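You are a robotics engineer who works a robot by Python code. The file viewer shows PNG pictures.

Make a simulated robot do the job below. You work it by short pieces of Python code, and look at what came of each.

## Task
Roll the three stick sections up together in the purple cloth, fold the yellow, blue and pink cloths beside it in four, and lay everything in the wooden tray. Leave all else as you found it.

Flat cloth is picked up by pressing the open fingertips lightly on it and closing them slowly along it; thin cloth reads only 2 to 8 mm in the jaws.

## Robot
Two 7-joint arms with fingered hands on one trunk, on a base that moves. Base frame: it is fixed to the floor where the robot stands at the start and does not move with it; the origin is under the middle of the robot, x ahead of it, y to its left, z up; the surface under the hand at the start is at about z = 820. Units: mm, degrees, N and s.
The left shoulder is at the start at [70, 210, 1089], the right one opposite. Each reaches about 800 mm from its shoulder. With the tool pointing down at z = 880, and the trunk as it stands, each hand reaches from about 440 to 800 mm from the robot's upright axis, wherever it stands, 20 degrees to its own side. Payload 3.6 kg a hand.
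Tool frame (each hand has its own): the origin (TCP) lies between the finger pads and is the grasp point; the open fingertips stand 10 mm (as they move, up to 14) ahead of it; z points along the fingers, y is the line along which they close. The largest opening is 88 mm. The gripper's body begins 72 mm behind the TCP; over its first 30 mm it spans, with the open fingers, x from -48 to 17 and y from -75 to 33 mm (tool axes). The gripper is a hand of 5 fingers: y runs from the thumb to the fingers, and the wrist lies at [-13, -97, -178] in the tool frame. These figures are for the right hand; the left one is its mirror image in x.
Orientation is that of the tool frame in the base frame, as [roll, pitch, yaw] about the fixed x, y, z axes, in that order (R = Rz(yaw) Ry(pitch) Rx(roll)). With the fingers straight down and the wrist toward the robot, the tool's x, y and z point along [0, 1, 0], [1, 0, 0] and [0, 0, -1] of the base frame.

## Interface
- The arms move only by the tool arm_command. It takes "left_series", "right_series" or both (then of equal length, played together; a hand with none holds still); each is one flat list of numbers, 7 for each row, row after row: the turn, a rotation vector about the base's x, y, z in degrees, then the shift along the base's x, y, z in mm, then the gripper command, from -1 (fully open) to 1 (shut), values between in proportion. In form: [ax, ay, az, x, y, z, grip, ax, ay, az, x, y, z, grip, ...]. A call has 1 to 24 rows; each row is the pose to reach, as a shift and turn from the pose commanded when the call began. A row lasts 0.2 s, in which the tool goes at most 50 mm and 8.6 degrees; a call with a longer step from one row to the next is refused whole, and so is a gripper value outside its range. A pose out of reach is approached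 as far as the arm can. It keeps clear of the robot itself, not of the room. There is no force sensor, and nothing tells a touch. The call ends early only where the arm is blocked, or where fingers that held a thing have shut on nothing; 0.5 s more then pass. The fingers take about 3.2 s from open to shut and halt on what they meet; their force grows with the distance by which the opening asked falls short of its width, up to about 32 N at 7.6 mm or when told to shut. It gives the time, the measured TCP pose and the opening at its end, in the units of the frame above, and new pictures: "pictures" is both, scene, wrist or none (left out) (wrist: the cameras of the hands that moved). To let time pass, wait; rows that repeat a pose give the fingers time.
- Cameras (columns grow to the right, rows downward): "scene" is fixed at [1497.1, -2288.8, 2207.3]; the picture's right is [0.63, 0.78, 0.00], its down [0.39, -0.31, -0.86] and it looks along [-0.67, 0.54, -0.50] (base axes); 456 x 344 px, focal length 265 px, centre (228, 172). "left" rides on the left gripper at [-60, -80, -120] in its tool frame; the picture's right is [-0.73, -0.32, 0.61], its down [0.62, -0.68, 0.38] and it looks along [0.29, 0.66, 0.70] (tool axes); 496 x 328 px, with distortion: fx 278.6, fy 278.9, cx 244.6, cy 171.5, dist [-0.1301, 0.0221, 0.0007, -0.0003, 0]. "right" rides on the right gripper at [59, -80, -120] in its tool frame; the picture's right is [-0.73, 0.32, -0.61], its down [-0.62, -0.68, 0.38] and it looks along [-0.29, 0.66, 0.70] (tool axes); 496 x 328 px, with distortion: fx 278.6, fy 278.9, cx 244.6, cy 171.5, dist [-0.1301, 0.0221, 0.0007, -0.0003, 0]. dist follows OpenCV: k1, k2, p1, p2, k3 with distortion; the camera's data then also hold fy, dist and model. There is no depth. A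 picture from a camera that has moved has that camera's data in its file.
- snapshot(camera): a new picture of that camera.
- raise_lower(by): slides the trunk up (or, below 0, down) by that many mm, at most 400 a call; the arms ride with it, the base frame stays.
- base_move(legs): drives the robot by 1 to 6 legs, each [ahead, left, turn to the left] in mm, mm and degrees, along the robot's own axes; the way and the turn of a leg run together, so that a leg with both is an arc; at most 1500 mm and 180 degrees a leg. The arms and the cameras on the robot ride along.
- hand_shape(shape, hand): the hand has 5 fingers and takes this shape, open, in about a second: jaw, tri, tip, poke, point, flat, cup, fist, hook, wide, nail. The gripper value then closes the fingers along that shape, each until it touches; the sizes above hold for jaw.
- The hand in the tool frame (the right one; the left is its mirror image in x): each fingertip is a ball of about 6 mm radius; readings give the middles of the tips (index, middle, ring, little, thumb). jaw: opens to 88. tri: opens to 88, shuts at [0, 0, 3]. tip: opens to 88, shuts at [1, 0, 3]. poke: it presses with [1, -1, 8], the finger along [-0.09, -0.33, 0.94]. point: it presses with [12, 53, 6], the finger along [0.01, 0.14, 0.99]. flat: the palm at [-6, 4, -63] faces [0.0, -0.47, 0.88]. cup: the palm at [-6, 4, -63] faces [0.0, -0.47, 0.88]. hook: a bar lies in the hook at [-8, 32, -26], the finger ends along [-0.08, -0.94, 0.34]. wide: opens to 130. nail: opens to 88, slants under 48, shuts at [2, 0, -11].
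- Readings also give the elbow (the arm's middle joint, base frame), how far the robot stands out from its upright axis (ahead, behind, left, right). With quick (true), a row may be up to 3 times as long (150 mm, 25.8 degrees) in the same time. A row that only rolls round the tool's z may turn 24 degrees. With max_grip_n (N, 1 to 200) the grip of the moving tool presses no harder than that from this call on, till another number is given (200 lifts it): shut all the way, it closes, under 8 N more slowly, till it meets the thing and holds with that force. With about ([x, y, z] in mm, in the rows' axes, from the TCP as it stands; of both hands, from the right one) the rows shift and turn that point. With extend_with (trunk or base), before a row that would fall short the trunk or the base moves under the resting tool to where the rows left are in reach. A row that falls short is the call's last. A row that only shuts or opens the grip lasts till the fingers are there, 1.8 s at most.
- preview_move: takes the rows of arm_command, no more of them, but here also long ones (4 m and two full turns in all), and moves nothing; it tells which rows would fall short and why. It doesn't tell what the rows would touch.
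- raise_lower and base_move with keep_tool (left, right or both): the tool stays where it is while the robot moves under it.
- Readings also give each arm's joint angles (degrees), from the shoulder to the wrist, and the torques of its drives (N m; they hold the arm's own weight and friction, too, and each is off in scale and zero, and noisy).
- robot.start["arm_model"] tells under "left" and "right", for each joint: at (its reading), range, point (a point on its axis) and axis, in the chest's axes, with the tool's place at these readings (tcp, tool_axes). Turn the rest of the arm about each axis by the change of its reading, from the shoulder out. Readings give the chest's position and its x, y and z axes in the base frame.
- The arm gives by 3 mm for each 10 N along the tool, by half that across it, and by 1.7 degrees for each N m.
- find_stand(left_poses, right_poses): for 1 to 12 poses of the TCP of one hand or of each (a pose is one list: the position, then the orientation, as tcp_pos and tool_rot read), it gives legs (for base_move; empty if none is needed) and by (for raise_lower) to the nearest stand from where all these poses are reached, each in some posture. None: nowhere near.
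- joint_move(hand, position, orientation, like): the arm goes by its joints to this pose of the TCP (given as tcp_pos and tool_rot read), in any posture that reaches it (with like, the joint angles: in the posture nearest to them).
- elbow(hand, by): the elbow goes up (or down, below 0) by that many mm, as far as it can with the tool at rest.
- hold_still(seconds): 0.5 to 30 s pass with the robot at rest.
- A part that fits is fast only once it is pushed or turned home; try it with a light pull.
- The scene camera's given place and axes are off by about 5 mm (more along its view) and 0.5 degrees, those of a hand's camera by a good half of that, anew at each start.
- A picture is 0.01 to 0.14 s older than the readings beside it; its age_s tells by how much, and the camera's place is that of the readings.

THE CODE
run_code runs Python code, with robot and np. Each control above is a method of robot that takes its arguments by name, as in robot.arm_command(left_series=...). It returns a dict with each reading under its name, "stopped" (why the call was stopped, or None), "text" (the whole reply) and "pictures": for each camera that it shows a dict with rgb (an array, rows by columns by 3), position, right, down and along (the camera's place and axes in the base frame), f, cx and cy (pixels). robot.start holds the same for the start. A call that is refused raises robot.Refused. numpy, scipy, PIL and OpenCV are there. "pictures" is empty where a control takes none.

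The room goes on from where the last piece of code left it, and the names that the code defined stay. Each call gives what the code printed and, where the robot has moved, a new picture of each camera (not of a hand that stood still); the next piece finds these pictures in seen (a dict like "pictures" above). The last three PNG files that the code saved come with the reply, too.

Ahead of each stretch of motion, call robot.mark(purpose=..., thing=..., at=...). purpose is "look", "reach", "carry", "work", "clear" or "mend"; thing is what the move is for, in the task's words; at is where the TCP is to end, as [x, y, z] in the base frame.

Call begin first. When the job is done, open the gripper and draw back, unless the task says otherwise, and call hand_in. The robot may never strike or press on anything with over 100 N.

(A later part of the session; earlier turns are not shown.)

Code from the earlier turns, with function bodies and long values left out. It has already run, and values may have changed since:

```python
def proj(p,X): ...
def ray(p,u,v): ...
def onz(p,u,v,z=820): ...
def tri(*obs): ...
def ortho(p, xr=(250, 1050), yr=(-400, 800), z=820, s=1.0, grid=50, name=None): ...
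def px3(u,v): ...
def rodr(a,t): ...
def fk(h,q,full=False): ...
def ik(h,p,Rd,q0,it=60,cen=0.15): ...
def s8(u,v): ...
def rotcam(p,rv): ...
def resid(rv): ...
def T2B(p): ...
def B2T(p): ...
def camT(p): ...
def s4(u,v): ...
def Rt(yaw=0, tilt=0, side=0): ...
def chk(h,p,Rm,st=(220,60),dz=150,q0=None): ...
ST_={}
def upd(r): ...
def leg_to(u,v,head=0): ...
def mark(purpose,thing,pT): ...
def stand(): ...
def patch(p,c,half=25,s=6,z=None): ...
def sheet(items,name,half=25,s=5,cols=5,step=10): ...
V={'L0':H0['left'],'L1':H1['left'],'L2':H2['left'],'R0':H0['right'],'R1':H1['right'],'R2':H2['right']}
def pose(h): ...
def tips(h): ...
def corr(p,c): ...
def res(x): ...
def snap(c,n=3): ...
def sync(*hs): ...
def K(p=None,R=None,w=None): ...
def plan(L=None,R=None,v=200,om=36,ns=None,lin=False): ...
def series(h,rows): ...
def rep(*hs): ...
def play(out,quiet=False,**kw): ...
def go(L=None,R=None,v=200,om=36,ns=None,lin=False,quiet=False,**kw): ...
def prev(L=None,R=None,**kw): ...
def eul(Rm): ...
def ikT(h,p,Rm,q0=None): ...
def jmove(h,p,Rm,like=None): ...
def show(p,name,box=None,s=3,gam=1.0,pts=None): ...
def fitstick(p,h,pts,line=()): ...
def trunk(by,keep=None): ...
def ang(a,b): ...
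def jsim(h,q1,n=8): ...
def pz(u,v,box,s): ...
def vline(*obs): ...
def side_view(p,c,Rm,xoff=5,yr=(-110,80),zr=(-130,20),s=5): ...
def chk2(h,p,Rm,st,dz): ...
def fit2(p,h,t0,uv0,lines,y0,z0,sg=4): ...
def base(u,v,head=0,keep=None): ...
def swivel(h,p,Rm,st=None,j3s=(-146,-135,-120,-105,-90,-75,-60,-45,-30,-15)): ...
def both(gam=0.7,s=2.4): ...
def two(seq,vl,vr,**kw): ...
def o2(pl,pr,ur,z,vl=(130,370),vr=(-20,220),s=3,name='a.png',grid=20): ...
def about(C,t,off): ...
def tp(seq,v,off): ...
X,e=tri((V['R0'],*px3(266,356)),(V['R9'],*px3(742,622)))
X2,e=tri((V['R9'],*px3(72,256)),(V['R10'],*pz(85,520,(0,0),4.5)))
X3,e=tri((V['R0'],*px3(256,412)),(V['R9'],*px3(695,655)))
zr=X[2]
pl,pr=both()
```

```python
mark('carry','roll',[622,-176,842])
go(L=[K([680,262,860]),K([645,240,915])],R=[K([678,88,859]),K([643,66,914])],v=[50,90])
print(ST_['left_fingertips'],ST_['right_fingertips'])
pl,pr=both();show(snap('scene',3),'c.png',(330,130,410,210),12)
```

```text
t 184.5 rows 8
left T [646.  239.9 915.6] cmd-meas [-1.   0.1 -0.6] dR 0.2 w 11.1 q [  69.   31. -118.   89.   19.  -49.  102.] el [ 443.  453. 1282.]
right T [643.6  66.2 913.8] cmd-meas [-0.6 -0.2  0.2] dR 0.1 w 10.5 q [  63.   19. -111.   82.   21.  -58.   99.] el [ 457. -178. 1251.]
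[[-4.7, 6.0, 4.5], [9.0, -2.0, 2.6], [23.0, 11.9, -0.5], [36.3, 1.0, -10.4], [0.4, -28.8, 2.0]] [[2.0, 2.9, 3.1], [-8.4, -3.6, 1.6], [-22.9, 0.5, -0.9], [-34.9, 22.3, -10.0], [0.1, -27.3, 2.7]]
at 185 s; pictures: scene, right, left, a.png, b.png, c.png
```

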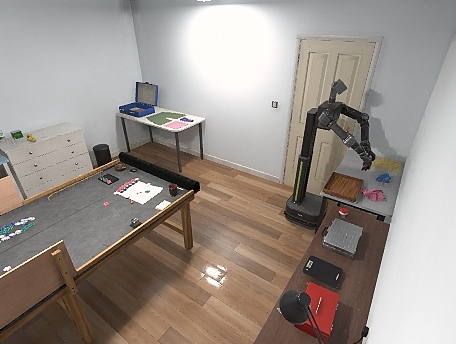

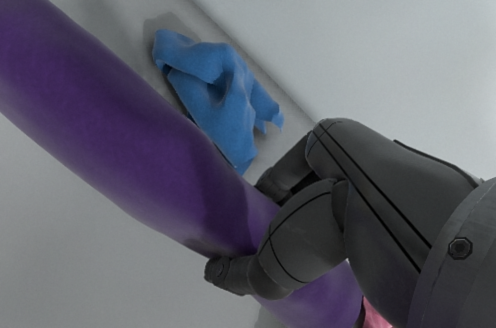

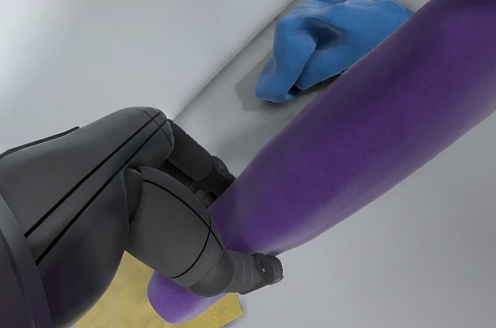

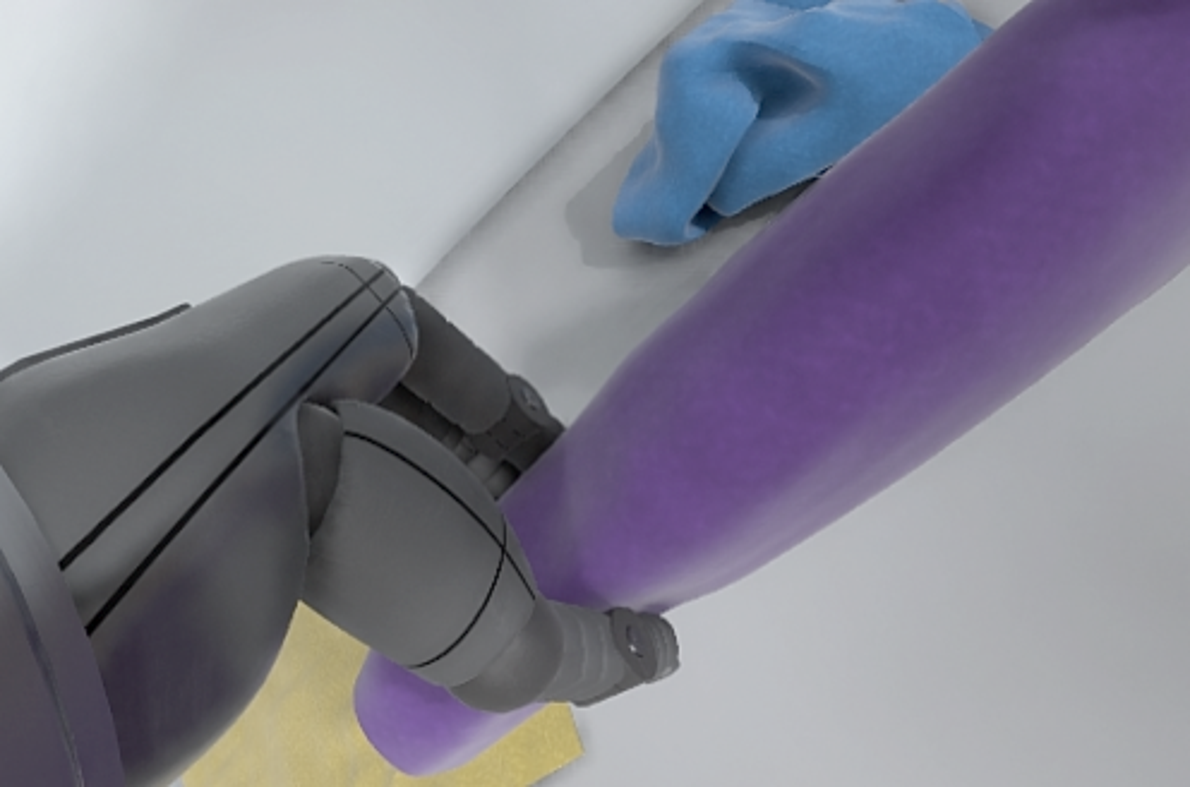

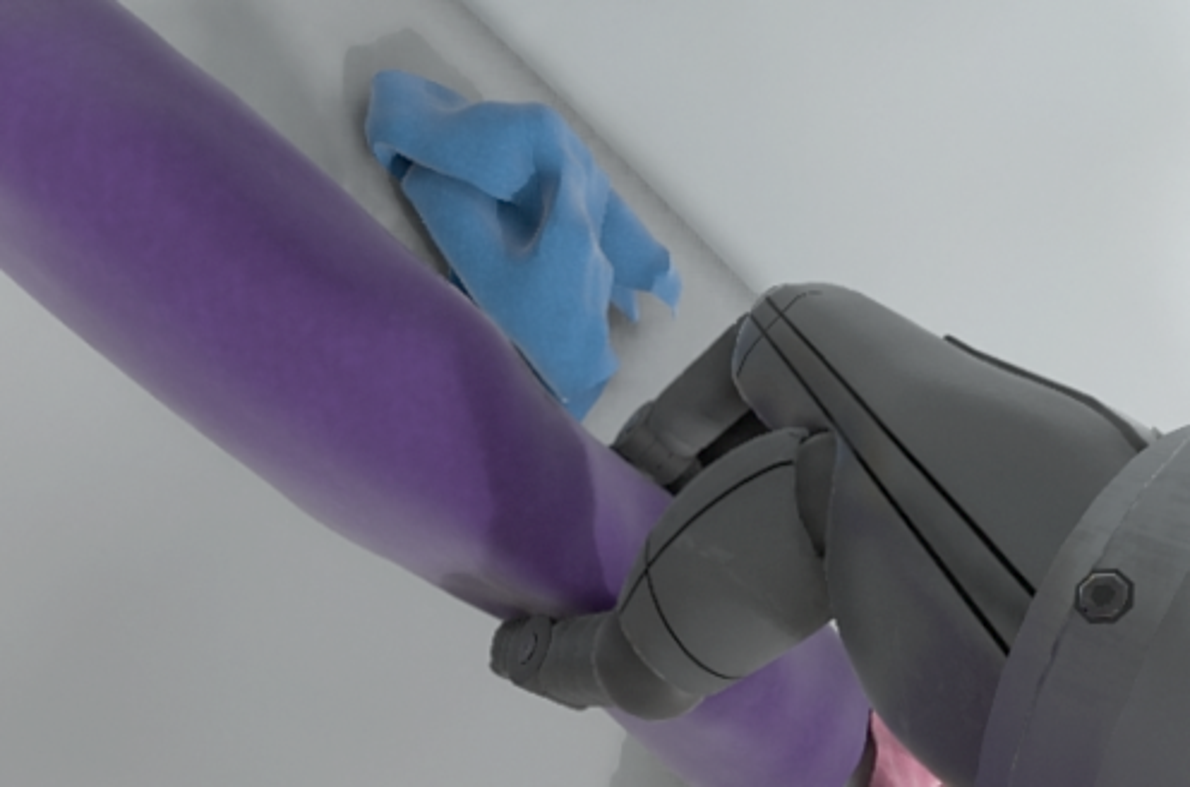

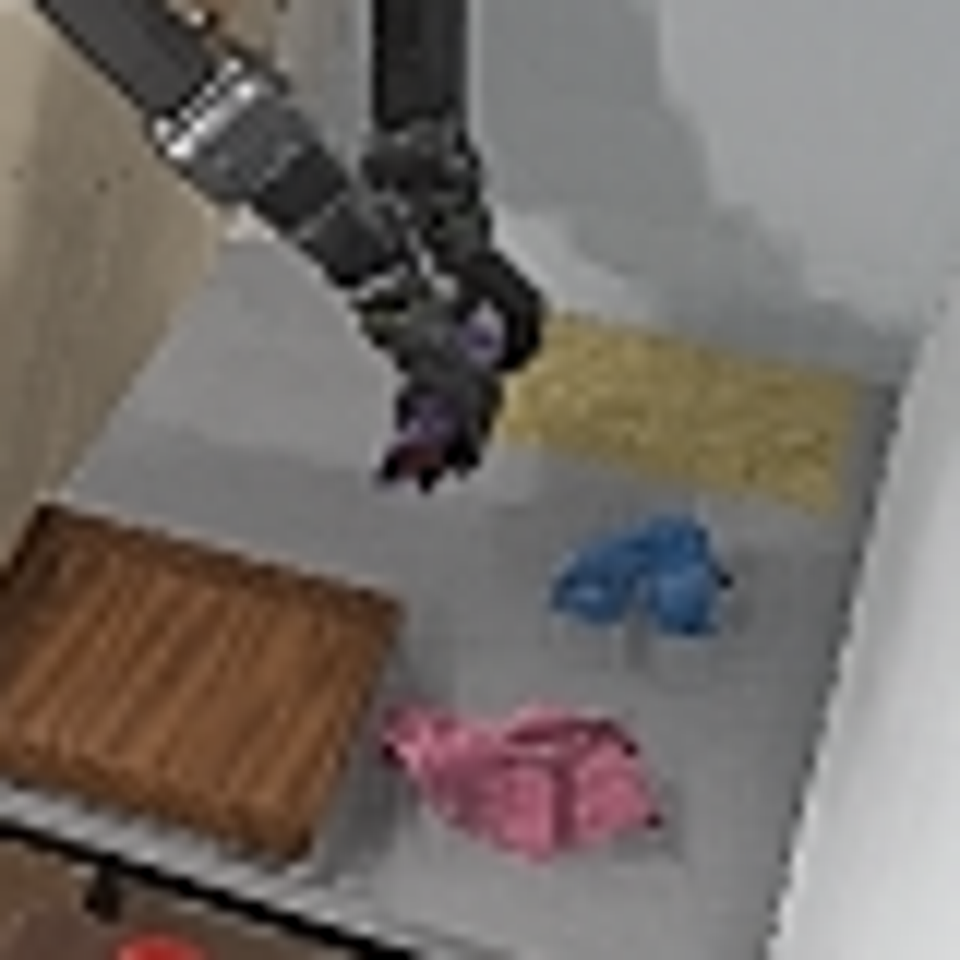

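```python
base(123,-110,0)
L_=[K([614,-177,912],Rt(0))];R_=[K([612,-351,911],Rt(0))]
prev(L=L_+[K([614,-177,841])],R=R_+[K([612,-351,840])])
go(L=L_,R=R_,v=150)
pl,pr=snap('left'),snap('right');o2(pl,pr,(480,740),865,vl=(-290,-50),vr=(-480,-240),name='c.png')
```

```text
stand [ 124.6 -118.8    0.1 1394.6]
left T [646.6  22.4 915.4] cmd-meas [0. 0. 0.] dR 0.0 w 11.1 q [  69.   31. -118.   89.   19.  -49.  102.] el [ 445.  234. 1282.]
right T [ 644.  -151.6  913.8] cmd-meas [0. 0. 0.] dR 0.0 w 10.0 q [  63.   19. -111.   82.   21.  -58.   99.] el [ 456. -398. 1251.]
9 rows: every row is in reach
t 189.7 rows 7
left T [ 613.8 -179.8  912.4] cmd-meas [ 0.2  2.8 -0.4] dR 0.2 w 11.1 q [  62.    2. -114.   74.   25.  -64.  104.] el [ 461.   79. 1242.]
right T [ 611.9 -353.6  911.5] cmd-meas [ 0.1  2.6 -0.5] dR 0.3 w 9.7 q [  65.   49. -116.   97.   11.  -43.   99.] el [ 388. -541. 1290.]
at 190 s; pictures: scene, right, left, c.png
```

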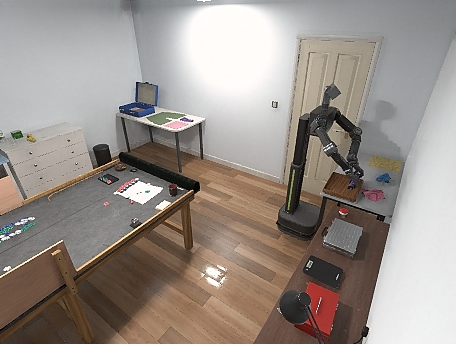

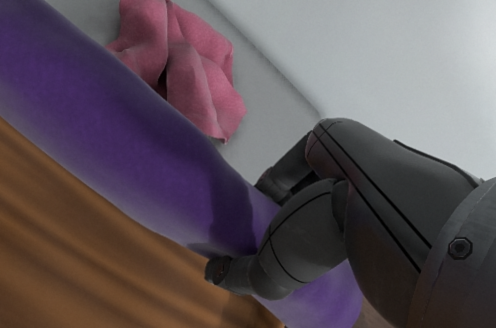

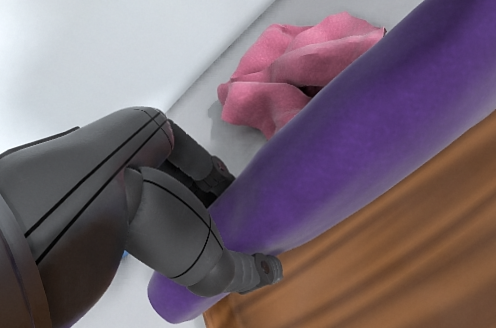

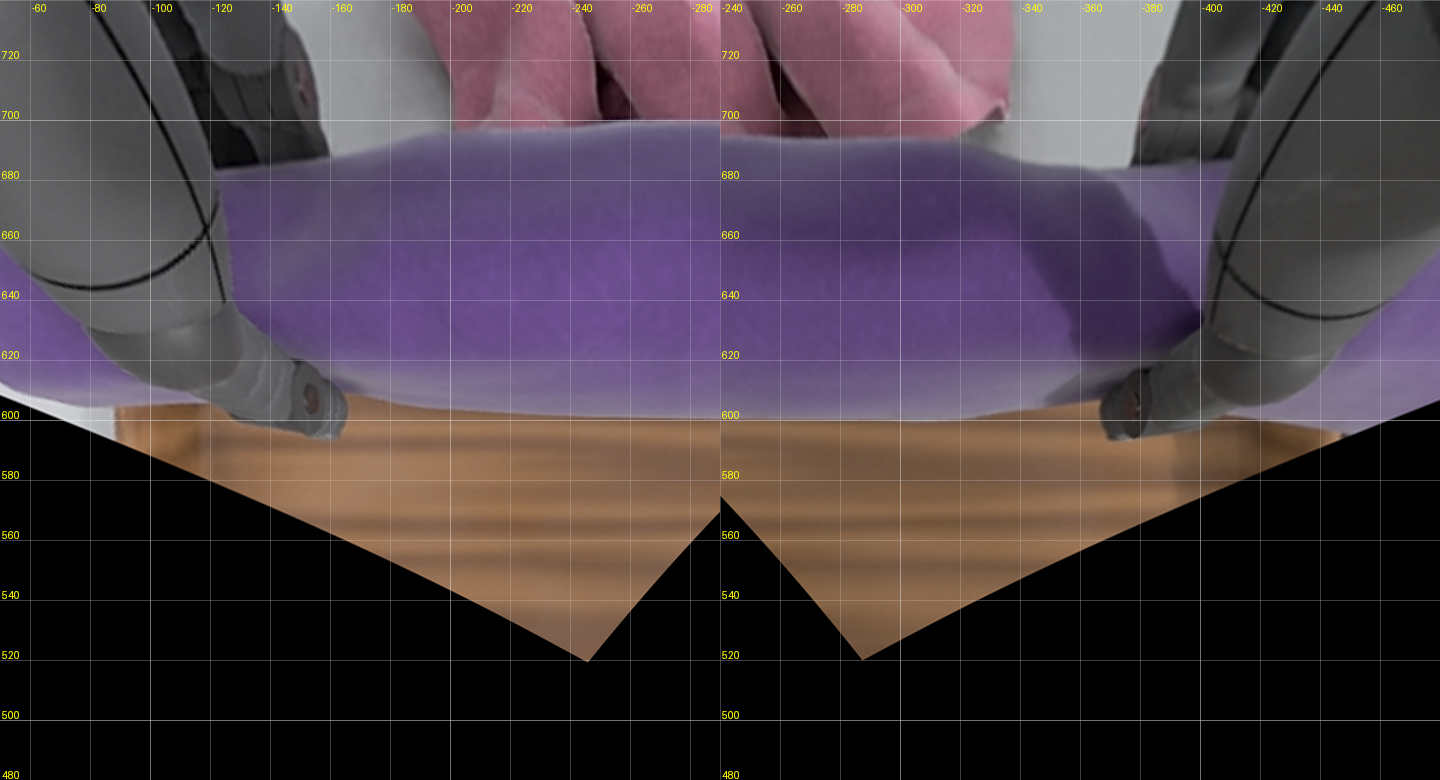

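```python
sync()
go(L=[K([609,-180,865]),K([608,-180,840])],R=[K([607,-354,864]),K([606,-354,839])],v=[90,40])
mark('clear','roll',[606,-180,900])
go(L=[K(w=64)],R=[K(w=64)],quiet=True)
go(L=[K(w=64)],R=[K(w=64)],quiet=True)
print(ST_['left_fingertips'],ST_['right_fingertips'])
pl,pr=both();o2(pl,pr,(480,740),845,vl=(-290,-50),vr=(-480,-240),name='c.png')
```

```text
t 191.6 rows 7
left T [ 608.  -180.   840.3] cmd-meas [-0.  -0.  -0.3] dR 0.0 w 11.1 q [  49.   -2. -107.   56.   14.  -56.   99.] el [ 418.   56. 1186.]
right T [ 605.8 -353.8  839.3] cmd-meas [ 0.2 -0.2 -0.3] dR 0.0 w 9.7 q [  54.   42. -112.   82.    2.  -37.  105.] el [ 385. -512. 1241.]
[[-5.2, 37.5, 2.8], [9.6, 38.5, 2.7], [23.3, 37.8, 0.8], [35.2, 35.7, -10.8], [0.1, -39.1, 3.0]] [[5.2, 38.1, 4.3], [-9.4, 37.8, 2.1], [-23.1, 37.7, 1.1], [-36.1, 39.3, -12.4], [0.0, -39.9, 2.2]]
at 194 s; pictures: scene, right, left, a.png, b.png, c.png
```

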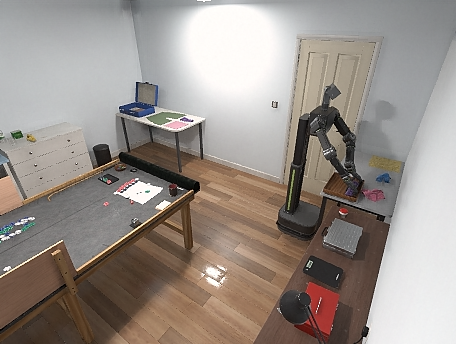

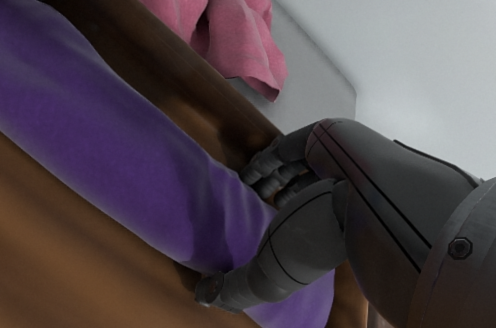

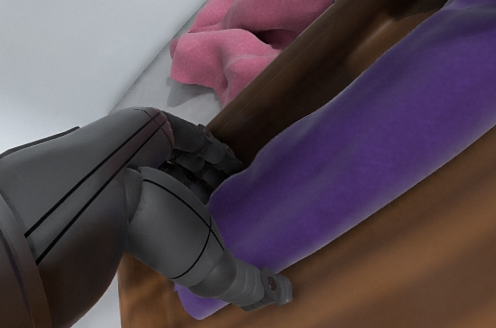

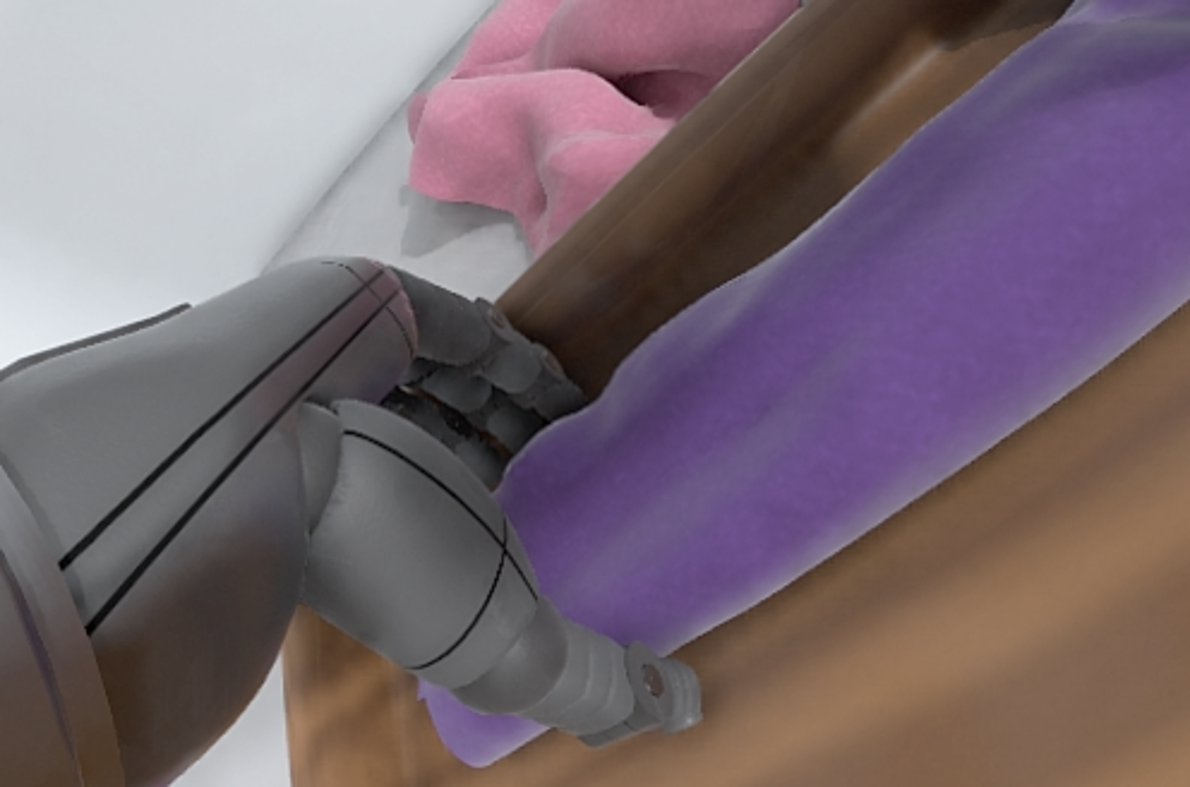

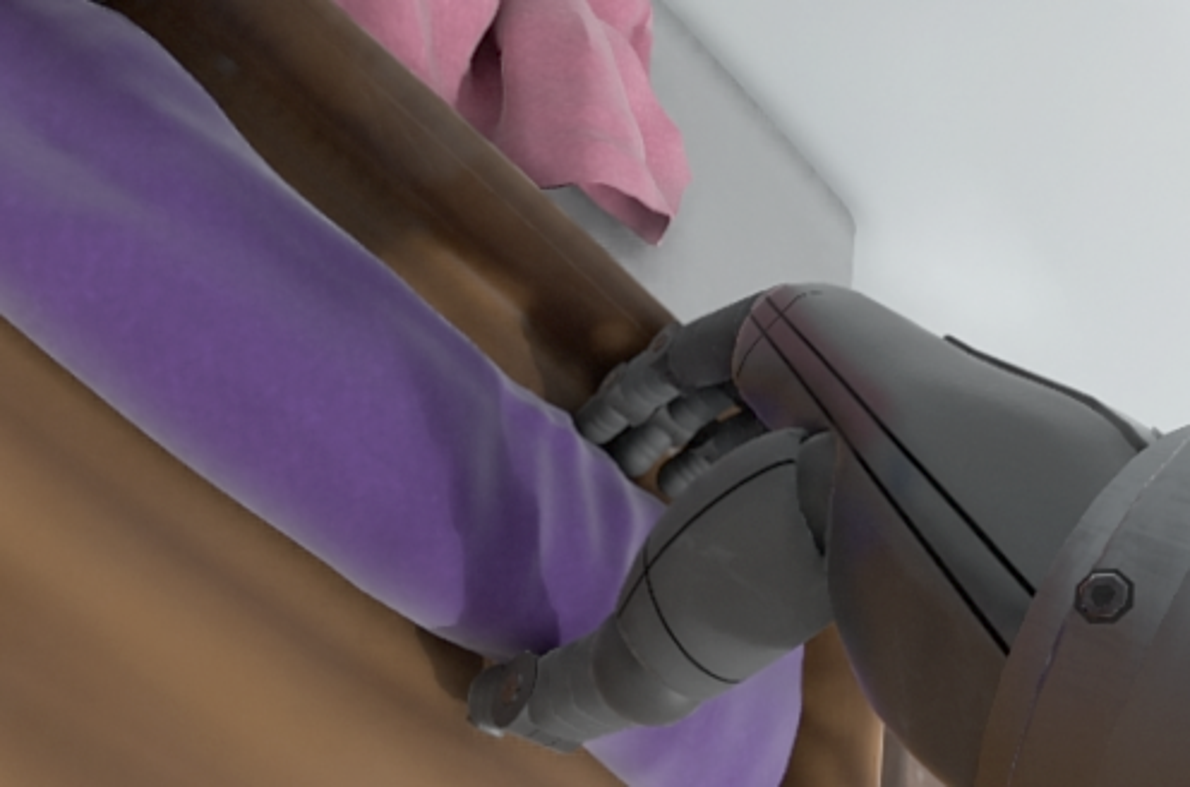

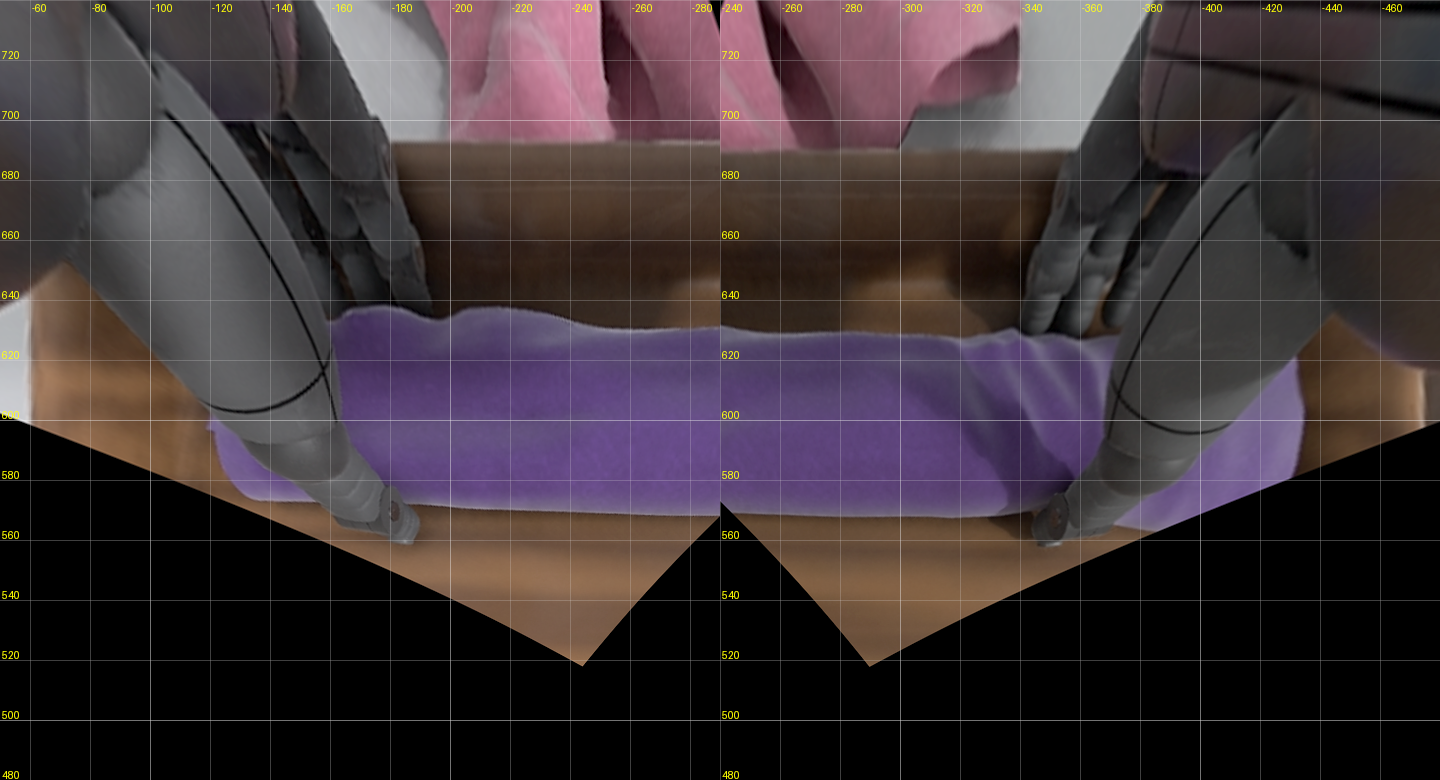

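```python
mark('carry','roll',[628,-180,862])
def tp2(seq,v,off):
    return tp(seq,v,off)
L_=tp([(566,839,-17),(568,839,-33),(593,839,-33),(585,850,-30),(575,915,-15)],-180,(-39,2.5))
R_=tp([(564,838.5,-17),(565,838.5,-33),(592,838.5,-33),(584,850,-30),(573,915,-15)],-354,(-39,2.5))
prev(L=L_,R=R_)
go(L=L_[:3],R=R_[:3],v=[60,60,40])
mark('clear','roll',[610,-180,930])
go(L=L_[3:],R=R_[3:],v=[70,130])
pl,pr=both();o2(pl,pr,(480,740),845,vl=(-290,-50),vr=(-480,-240),name='c.png')
V['L20'],V['R20']=pl,pr
```

```text
11 rows: every row is in reach
t 196.3 rows 10
left T [ 624.  -179.6  862.3] cmd-meas [ 0.4 -0.4  0. ] dR 0.2 w 63.2 q [  35.   -3. -100.   51.  -38.  -66.  120.] el [ 363.   49. 1142.]
right T [ 623.2 -354.9  861.9] cmd-meas [ 0.1  0.9 -0.1] dR 0.1 w 63.5 q [  38.   42. -103.   77.  -51.  -56.  137.] el [ 340. -508. 1194.]
t 197.7 rows 4
left T [ 611.6 -179.9  928.2] cmd-meas [ 0.4 -0.1 -0.7] dR 0.5 w 63.2 q [ 41.   7. -90.  80. -11. -74.  94.] el [ 396.  103. 1162.]
right T [ 609.7 -354.7  928. ] cmd-meas [ 0.4  0.7 -0.5] dR 0.3 w 63.5 q [  52.   54. -105.  102.  -16.  -50.  109.] el [ 350. -558. 1264.]
at 198 s; pictures: scene, right, left, a.png, b.png, c.png
```

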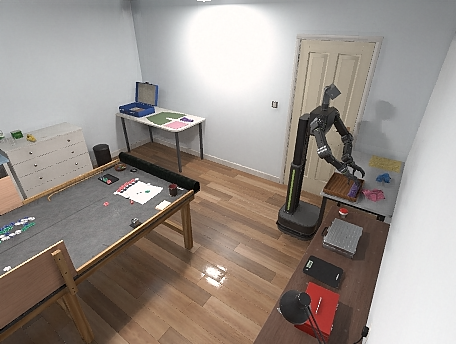

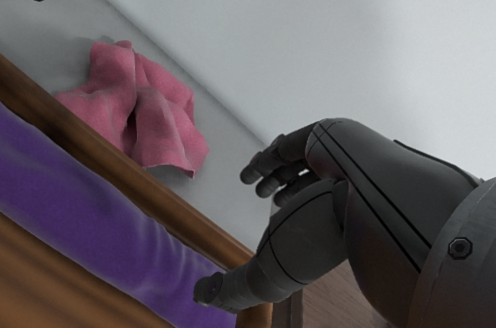

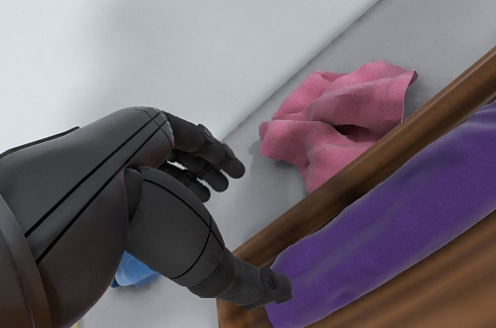

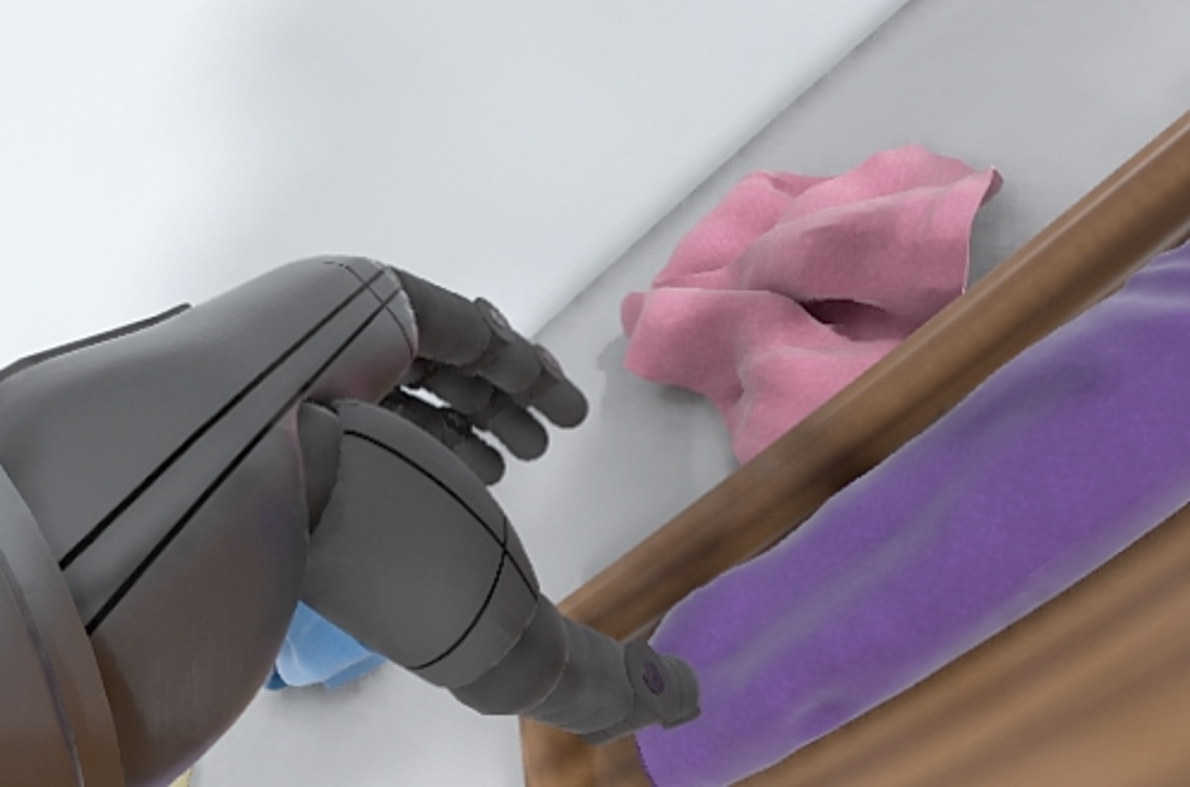

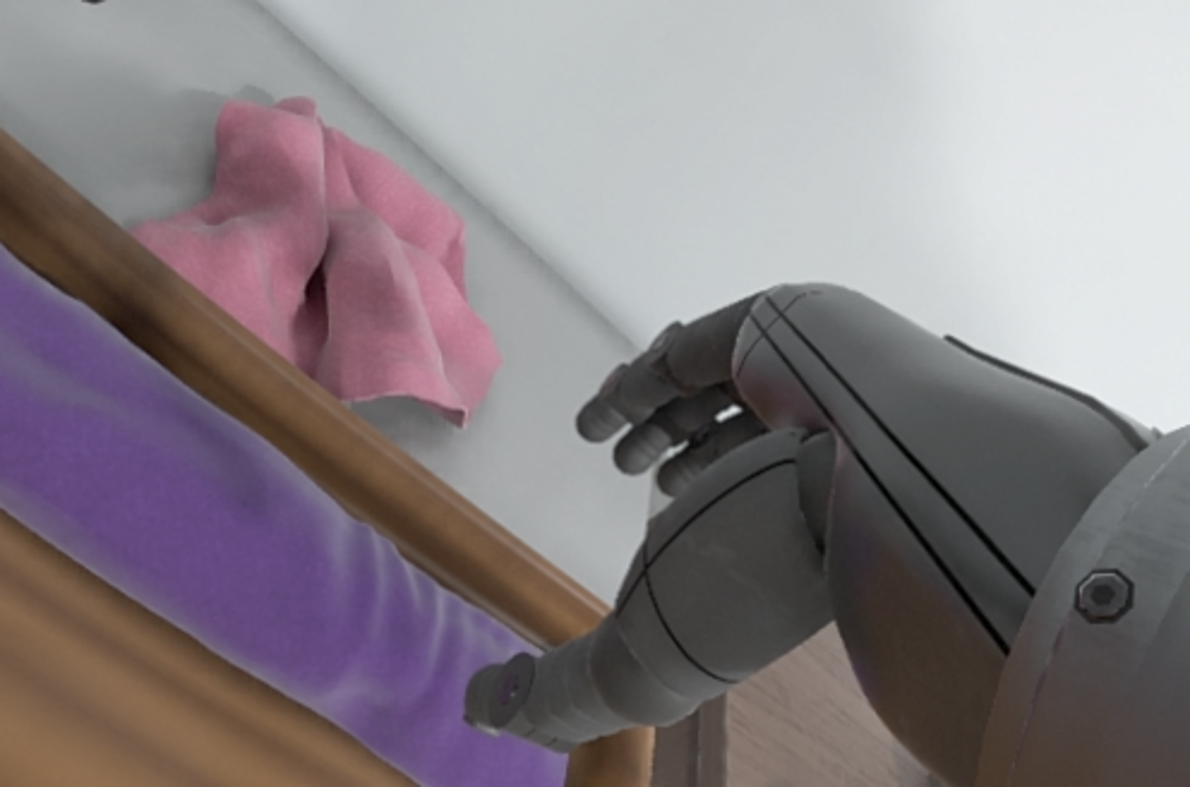

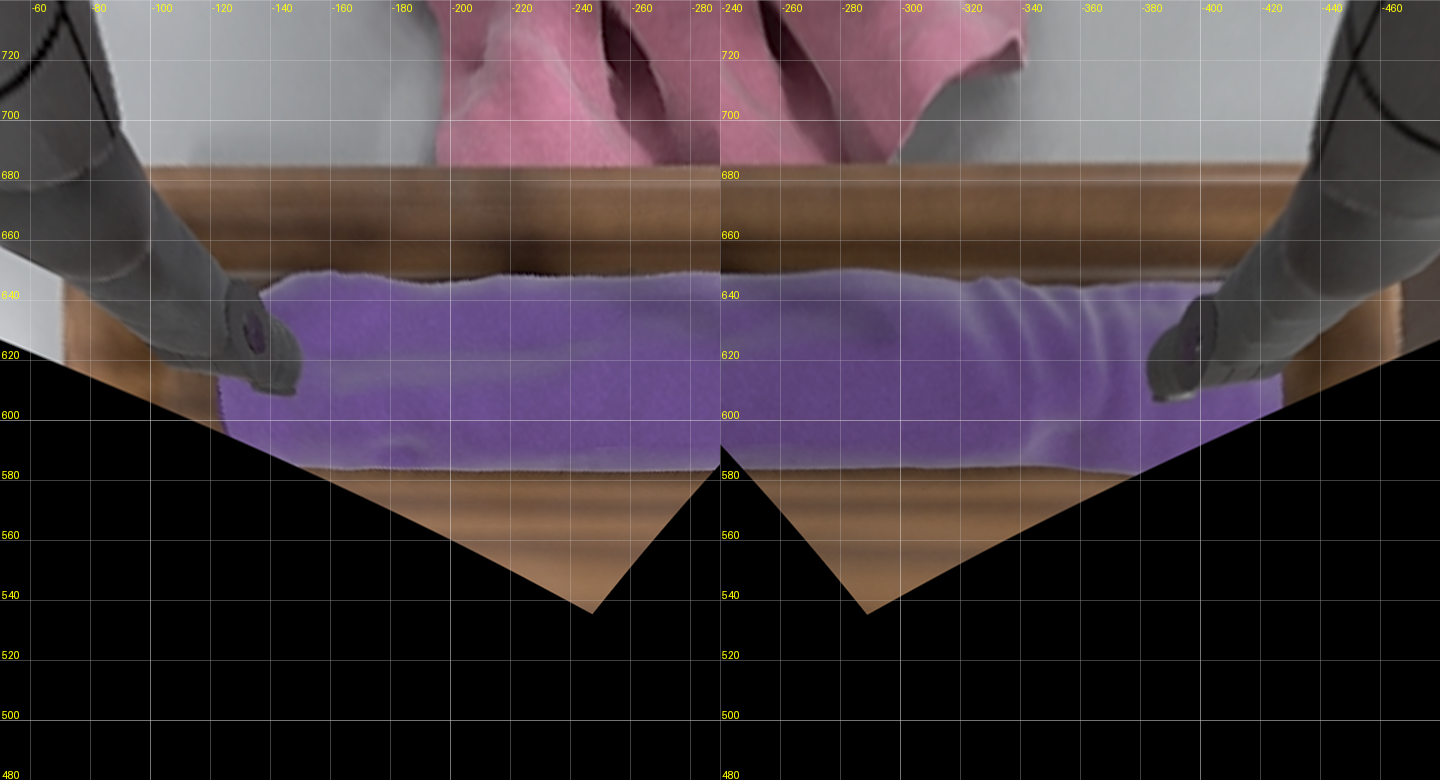

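```python
def marg(h,p,Rm,st,j3s=(-135,-115,-95,-75,-55,-40)):
    d_={round(q[2]):round(m) for q,m,el in swivel(h,p,Rm,np.array(st,float),j3s)};return '/'.join(str(d_.get(j,'x')) for j in j3s)
for st in ([150,140,0,1300],[150,140,10,1300],[180,140,8,1330],[200,140,0,1330]):
    print(st)
    for h,p,Rm in (('right',[655,350,829],Rt(15)),('right',[430,100,829],Rt(0)),('left',[430,350,829],Rt(0)),('right',[560,100,950],Rt(0,5)),('right',[690,100,840],Rt(0,20)),('left',[690,350,840],Rt(0,20)),('right',[640,230,829],Rt(90)),('left',[640,230,829],Rt(-90))):
        print('  ',h,p,marg(h,p,Rm,st))
```

```text
[150, 140, 0, 1300]
   right [655, 350, 829] -8/-5/-4/-5/-7/-9
   right [430, 100, 829] -10/-11/-9/-3/5/15
   left [430, 350, 829] 10/13/15/16/16/16
   right [560, 100, 950] 12/3/-7/-14/-18/-18
   right [690, 100, 840] 12/31/21/13/7/4
   left [690, 350, 840] 12/32/30/21/14/9
   right [640, 230, 829] 2/25/27/26/22/16
   left [640, 230, 829] -1/31/40/30/19/11
[150, 140, 10, 1300]
   right [655, 350, 829] 6/12/14/14/9/4
   right [430, 100, 829] -15/-15/-12/-7/1/10
   left [430, 350, 829] 12/16/18/20/20/20
   right [560, 100, 950] 9/-1/-9/-14/-19/-20
   right [690, 100, 840] 12/30/21/12/5/1
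   left [690, 350, 840] 12/32/29/21/14/10
   right [640, 230, 829] 5/32/43/36/25/17
   left [640, 230, 829] -2/28/33/24/15/7
[180, 140, 8, 1330]
   right [655, 350, 829] 3/8/11/10/6/1
   right [430, 100, 829] -16/-14/-9/-3/7/18
   left [430, 350, 829] 12/16/19/22/23/23
   right [560, 100, 950] 6/-4/-10/-14/-16/-15
   right [690, 100, 840] 12/30/21/14/7/4
   left [690, 350, 840] 12/32/31/23/16/11
   right [640, 230, 829] 7/32/40/38/27/19
   left [640, 230, 829] -1/32/38/28/18/10
[200, 140, 0, 1330]
   right [655, 350, 829] -6/-1/1/0/-3/-7
   right [430, 100, 829] -15/-12/-7/1/12/23
   left [430, 350, 829] 6/11/15/19/20/20
   right [560, 100, 950] 8/-4/-11/-15/-16/-12
   right [690, 100, 840] 12/29/20/12/6/3
   left [690, 350, 840] 12/32/30/23/16/11
   right [640, 230, 829] 12/28/31/30/24/17
   left [640, 230, 829] 3/32/45/35/24/15
at 198 s; pictures: none, as the robot has not moved
```

```python
mark('reach','yellow cloth',[682,368,829])
base(120,130,0)
go(L=[K([650,260,925],Rt(25,-5),80),K([682,368,880],Rt(45))],v=200)
pl=snap('left');V['L21']=pl;ortho(pl,(560,960),(200,680),822,s=2.2,grid=50,name='a.png')
pr=snap('right');V['R21']=pr;show(pr,'b.png',gam=0.8)
```

```text
stand [ 116.6  127.6   -0.3 1393.6]
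left T [607.9  62.2 928.1] cmd-meas [0. 0. 0.] dR 0.0 w 63.2 q [ 41.   7. -90.  80. -11. -73.  94.] el [ 395.  347. 1162.]
right T [ 604.1 -112.1  928. ] cmd-meas [0. 0. 0.] dR 0.0 w 63.5 q [  52.   54. -105.  102.  -16.  -50.  109.] el [ 343. -314. 1263.]
t 203.3 rows 10
left T [682.7 366.8 879.7] cmd-meas [-0.7  1.2  0.3] dR 0.2 w 81.0 q [ 40.  28. -70.  67.  11. -69.  99.] el [ 383.  456. 1183.]
at 203 s; pictures: scene, right, left, a.png, b.png
```

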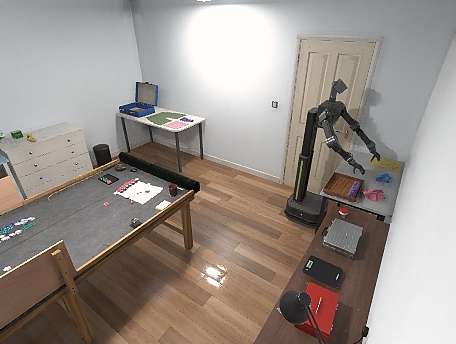

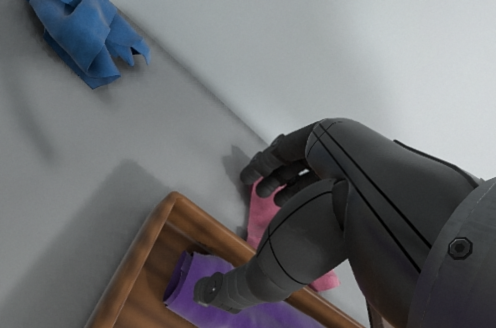

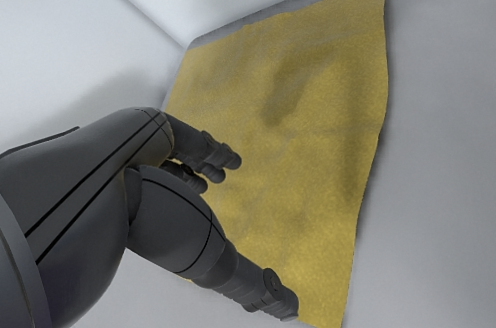

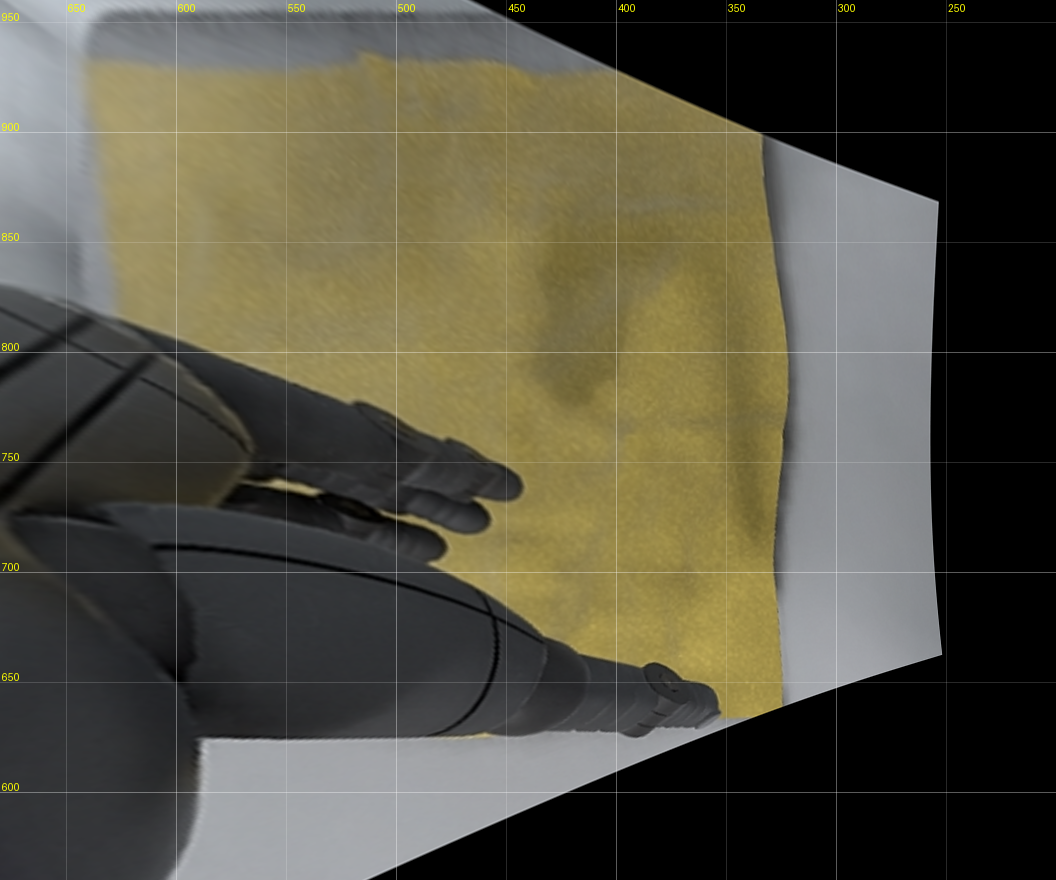

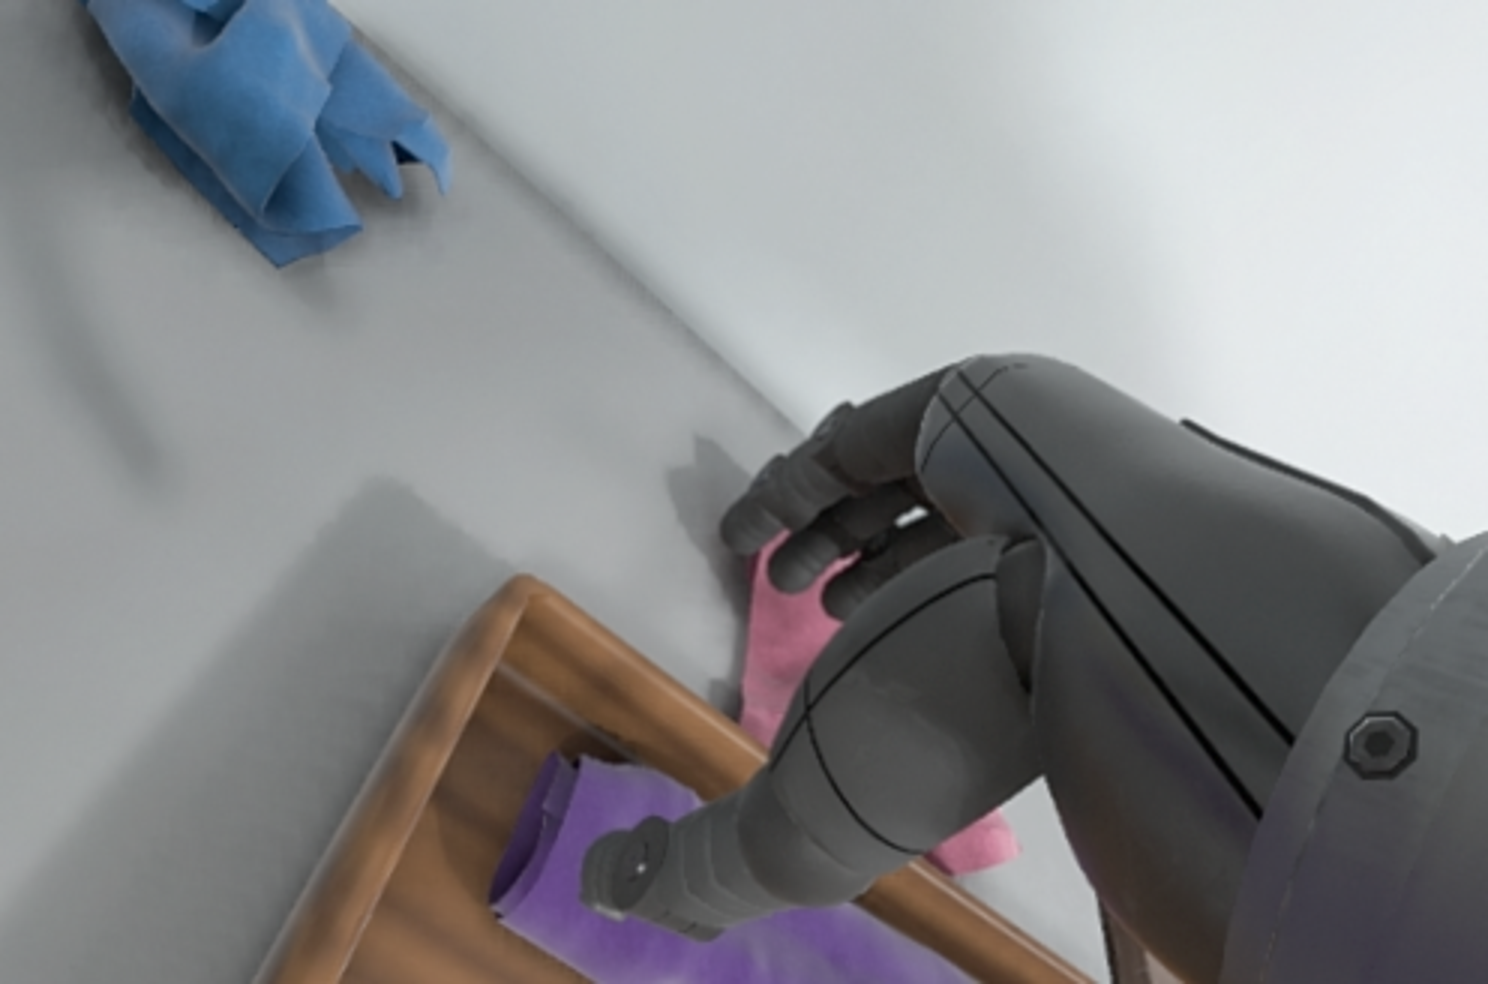

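```python
sync()
L_=[K([685,372,845]),K([685,372,827.8])]
L2=[K([625,350,827.8]),K([540,240,827.8]),K([475,136,827.8])]
prev(L=L_+L2)
go(L=L_,v=[90,35])
mark('carry','yellow cloth',[475,136,828])
go(L=L2,v=90)
pl=snap('left');V['L22']=pl;ortho(pl,(360,800),(0,480),822,s=2.2,grid=50,name='a.png')
```

```text
12 rows: every row is in reach
t 204.9 rows 5
left T [684.8 371.3 830. ] cmd-meas [ 0.2  0.7 -2.2] dR 0.3 w 80.5 q [ 39.  21. -70.  50.   8. -59. 100.] el [ 386.  421. 1169.]
t 209.7 rows 19
left T [475.5 134.3 830.8] cmd-meas [-0.5  1.7 -3. ] dR 0.1 w 77.8 q [  59.   -8. -137.   76.   46.  -81.  162.] el [ 438.  275. 1219.]
at 210 s; pictures: scene, left, a.png
```

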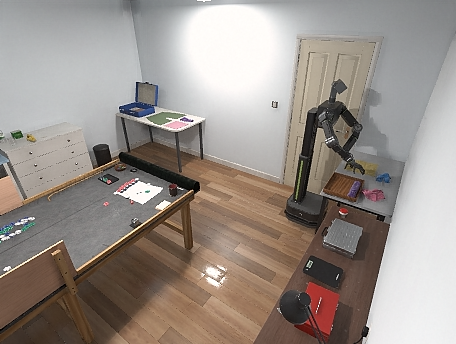

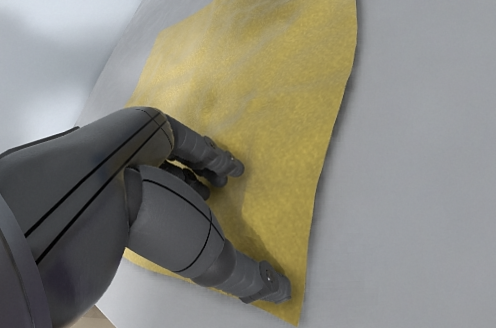

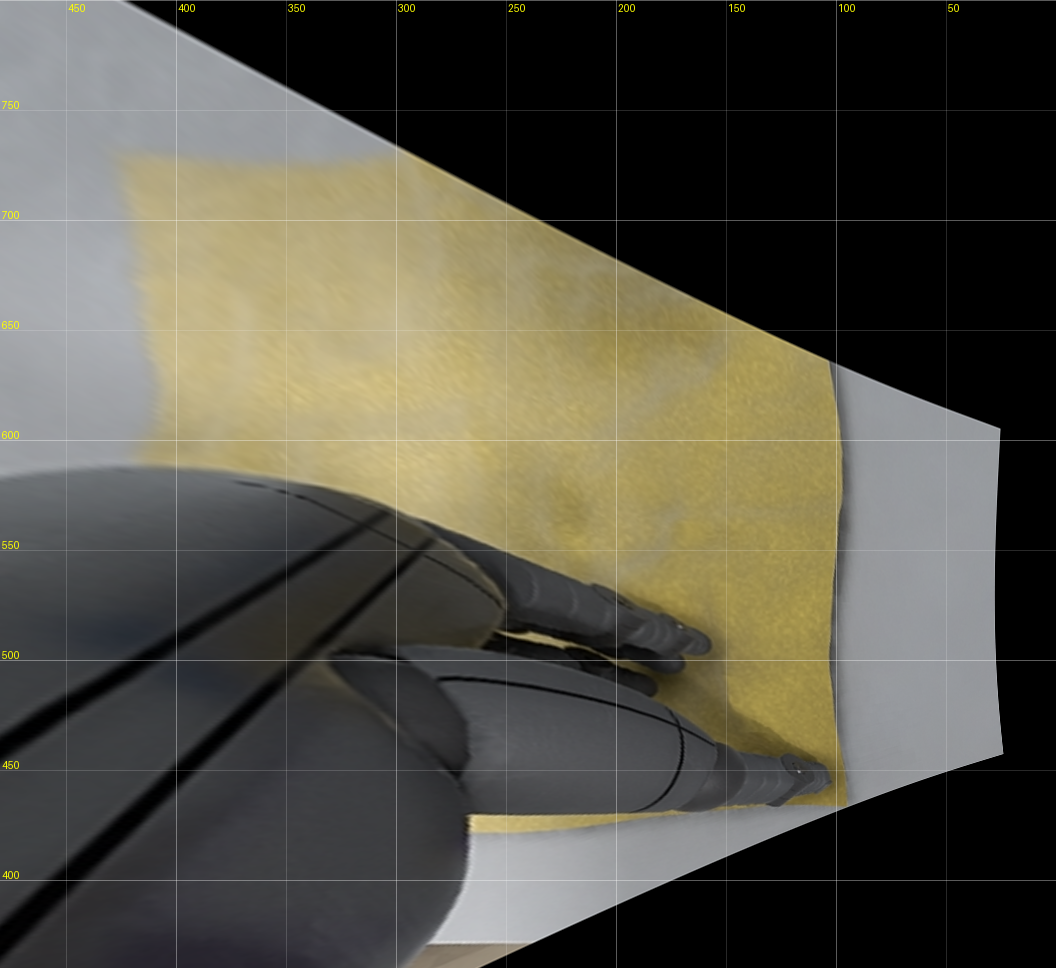

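```python
mark('reach','near corners of the yellow cloth',[445,375,828])
L_=[K([478,150,870],Rt(40),28),K([455,300,900],Rt(12,3)),K([448,372,900],Rt(0,3))]
R_=[K([585,-95,930],Rt(0,-8),28),K([490,50,915],Rt(0,4)),K([455,122,900],Rt(0,6))]
prev(L=L_,R=R_)
go(L=L_,R=R_,v=[130,200,140])
pl,pr=snap('left'),snap('right');V['L23'],V['R23']=pl,pr
o2(pl,pr,(380,780),822,vl=(180,460),vr=(40,320),s=2.5,name='a.png')
```

```text
10 rows: every row is in reach
STOPPED: stopped in row 5 (left hand): the held thing left the tool; the commanded pose is now the measured one
left T [465.7 226.3 893.7] cmd-meas [0. 0. 0.] dR 0.0 w 29.4 q [  73.   12. -143.  110.   27.  -80.  157.] el [ 477.  381. 1283.]
right T [531.5 -20.4 923.9] cmd-meas [0. 0. 0.] dR 0.0 w 27.5 q [  54.   45. -108.  112.    3.  -65.  101.] el [ 372. -279. 1246.]
Traceback (most recent call last):
  File "code82", line 6, in <module>
    go(L=L_,R=R_,v=[130,200,140])
    ~~^^^^^^^^^^^^^^^^^^^^^^^^^^^
  File "code13", line 64, in go
    def go(L=None,R=None,v=200,om=36,ns=None,lin=False,quiet=False,**kw): play(plan(L,R,v,om,ns,lin),quiet,**kw)
                                                                          ~~~~^^^^^^^^^^^^^^^^^^^^^^^^^^^^^^^^^^
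  File "code13", line 62, in play
    sync(*out);rep(*out);raise RuntimeError('stopped: '+str(r['stopped']))
                         ^^^^^^^^^^^^^^^^^^^^^^^^^^^^^^^^^^^^^^^^^^^^^^^^^
RuntimeError: stopped: stopped in row 5 (left hand): the held thing left the tool; the commanded pose is now the measured one
at 212 s; pictures: scene, right, left
```

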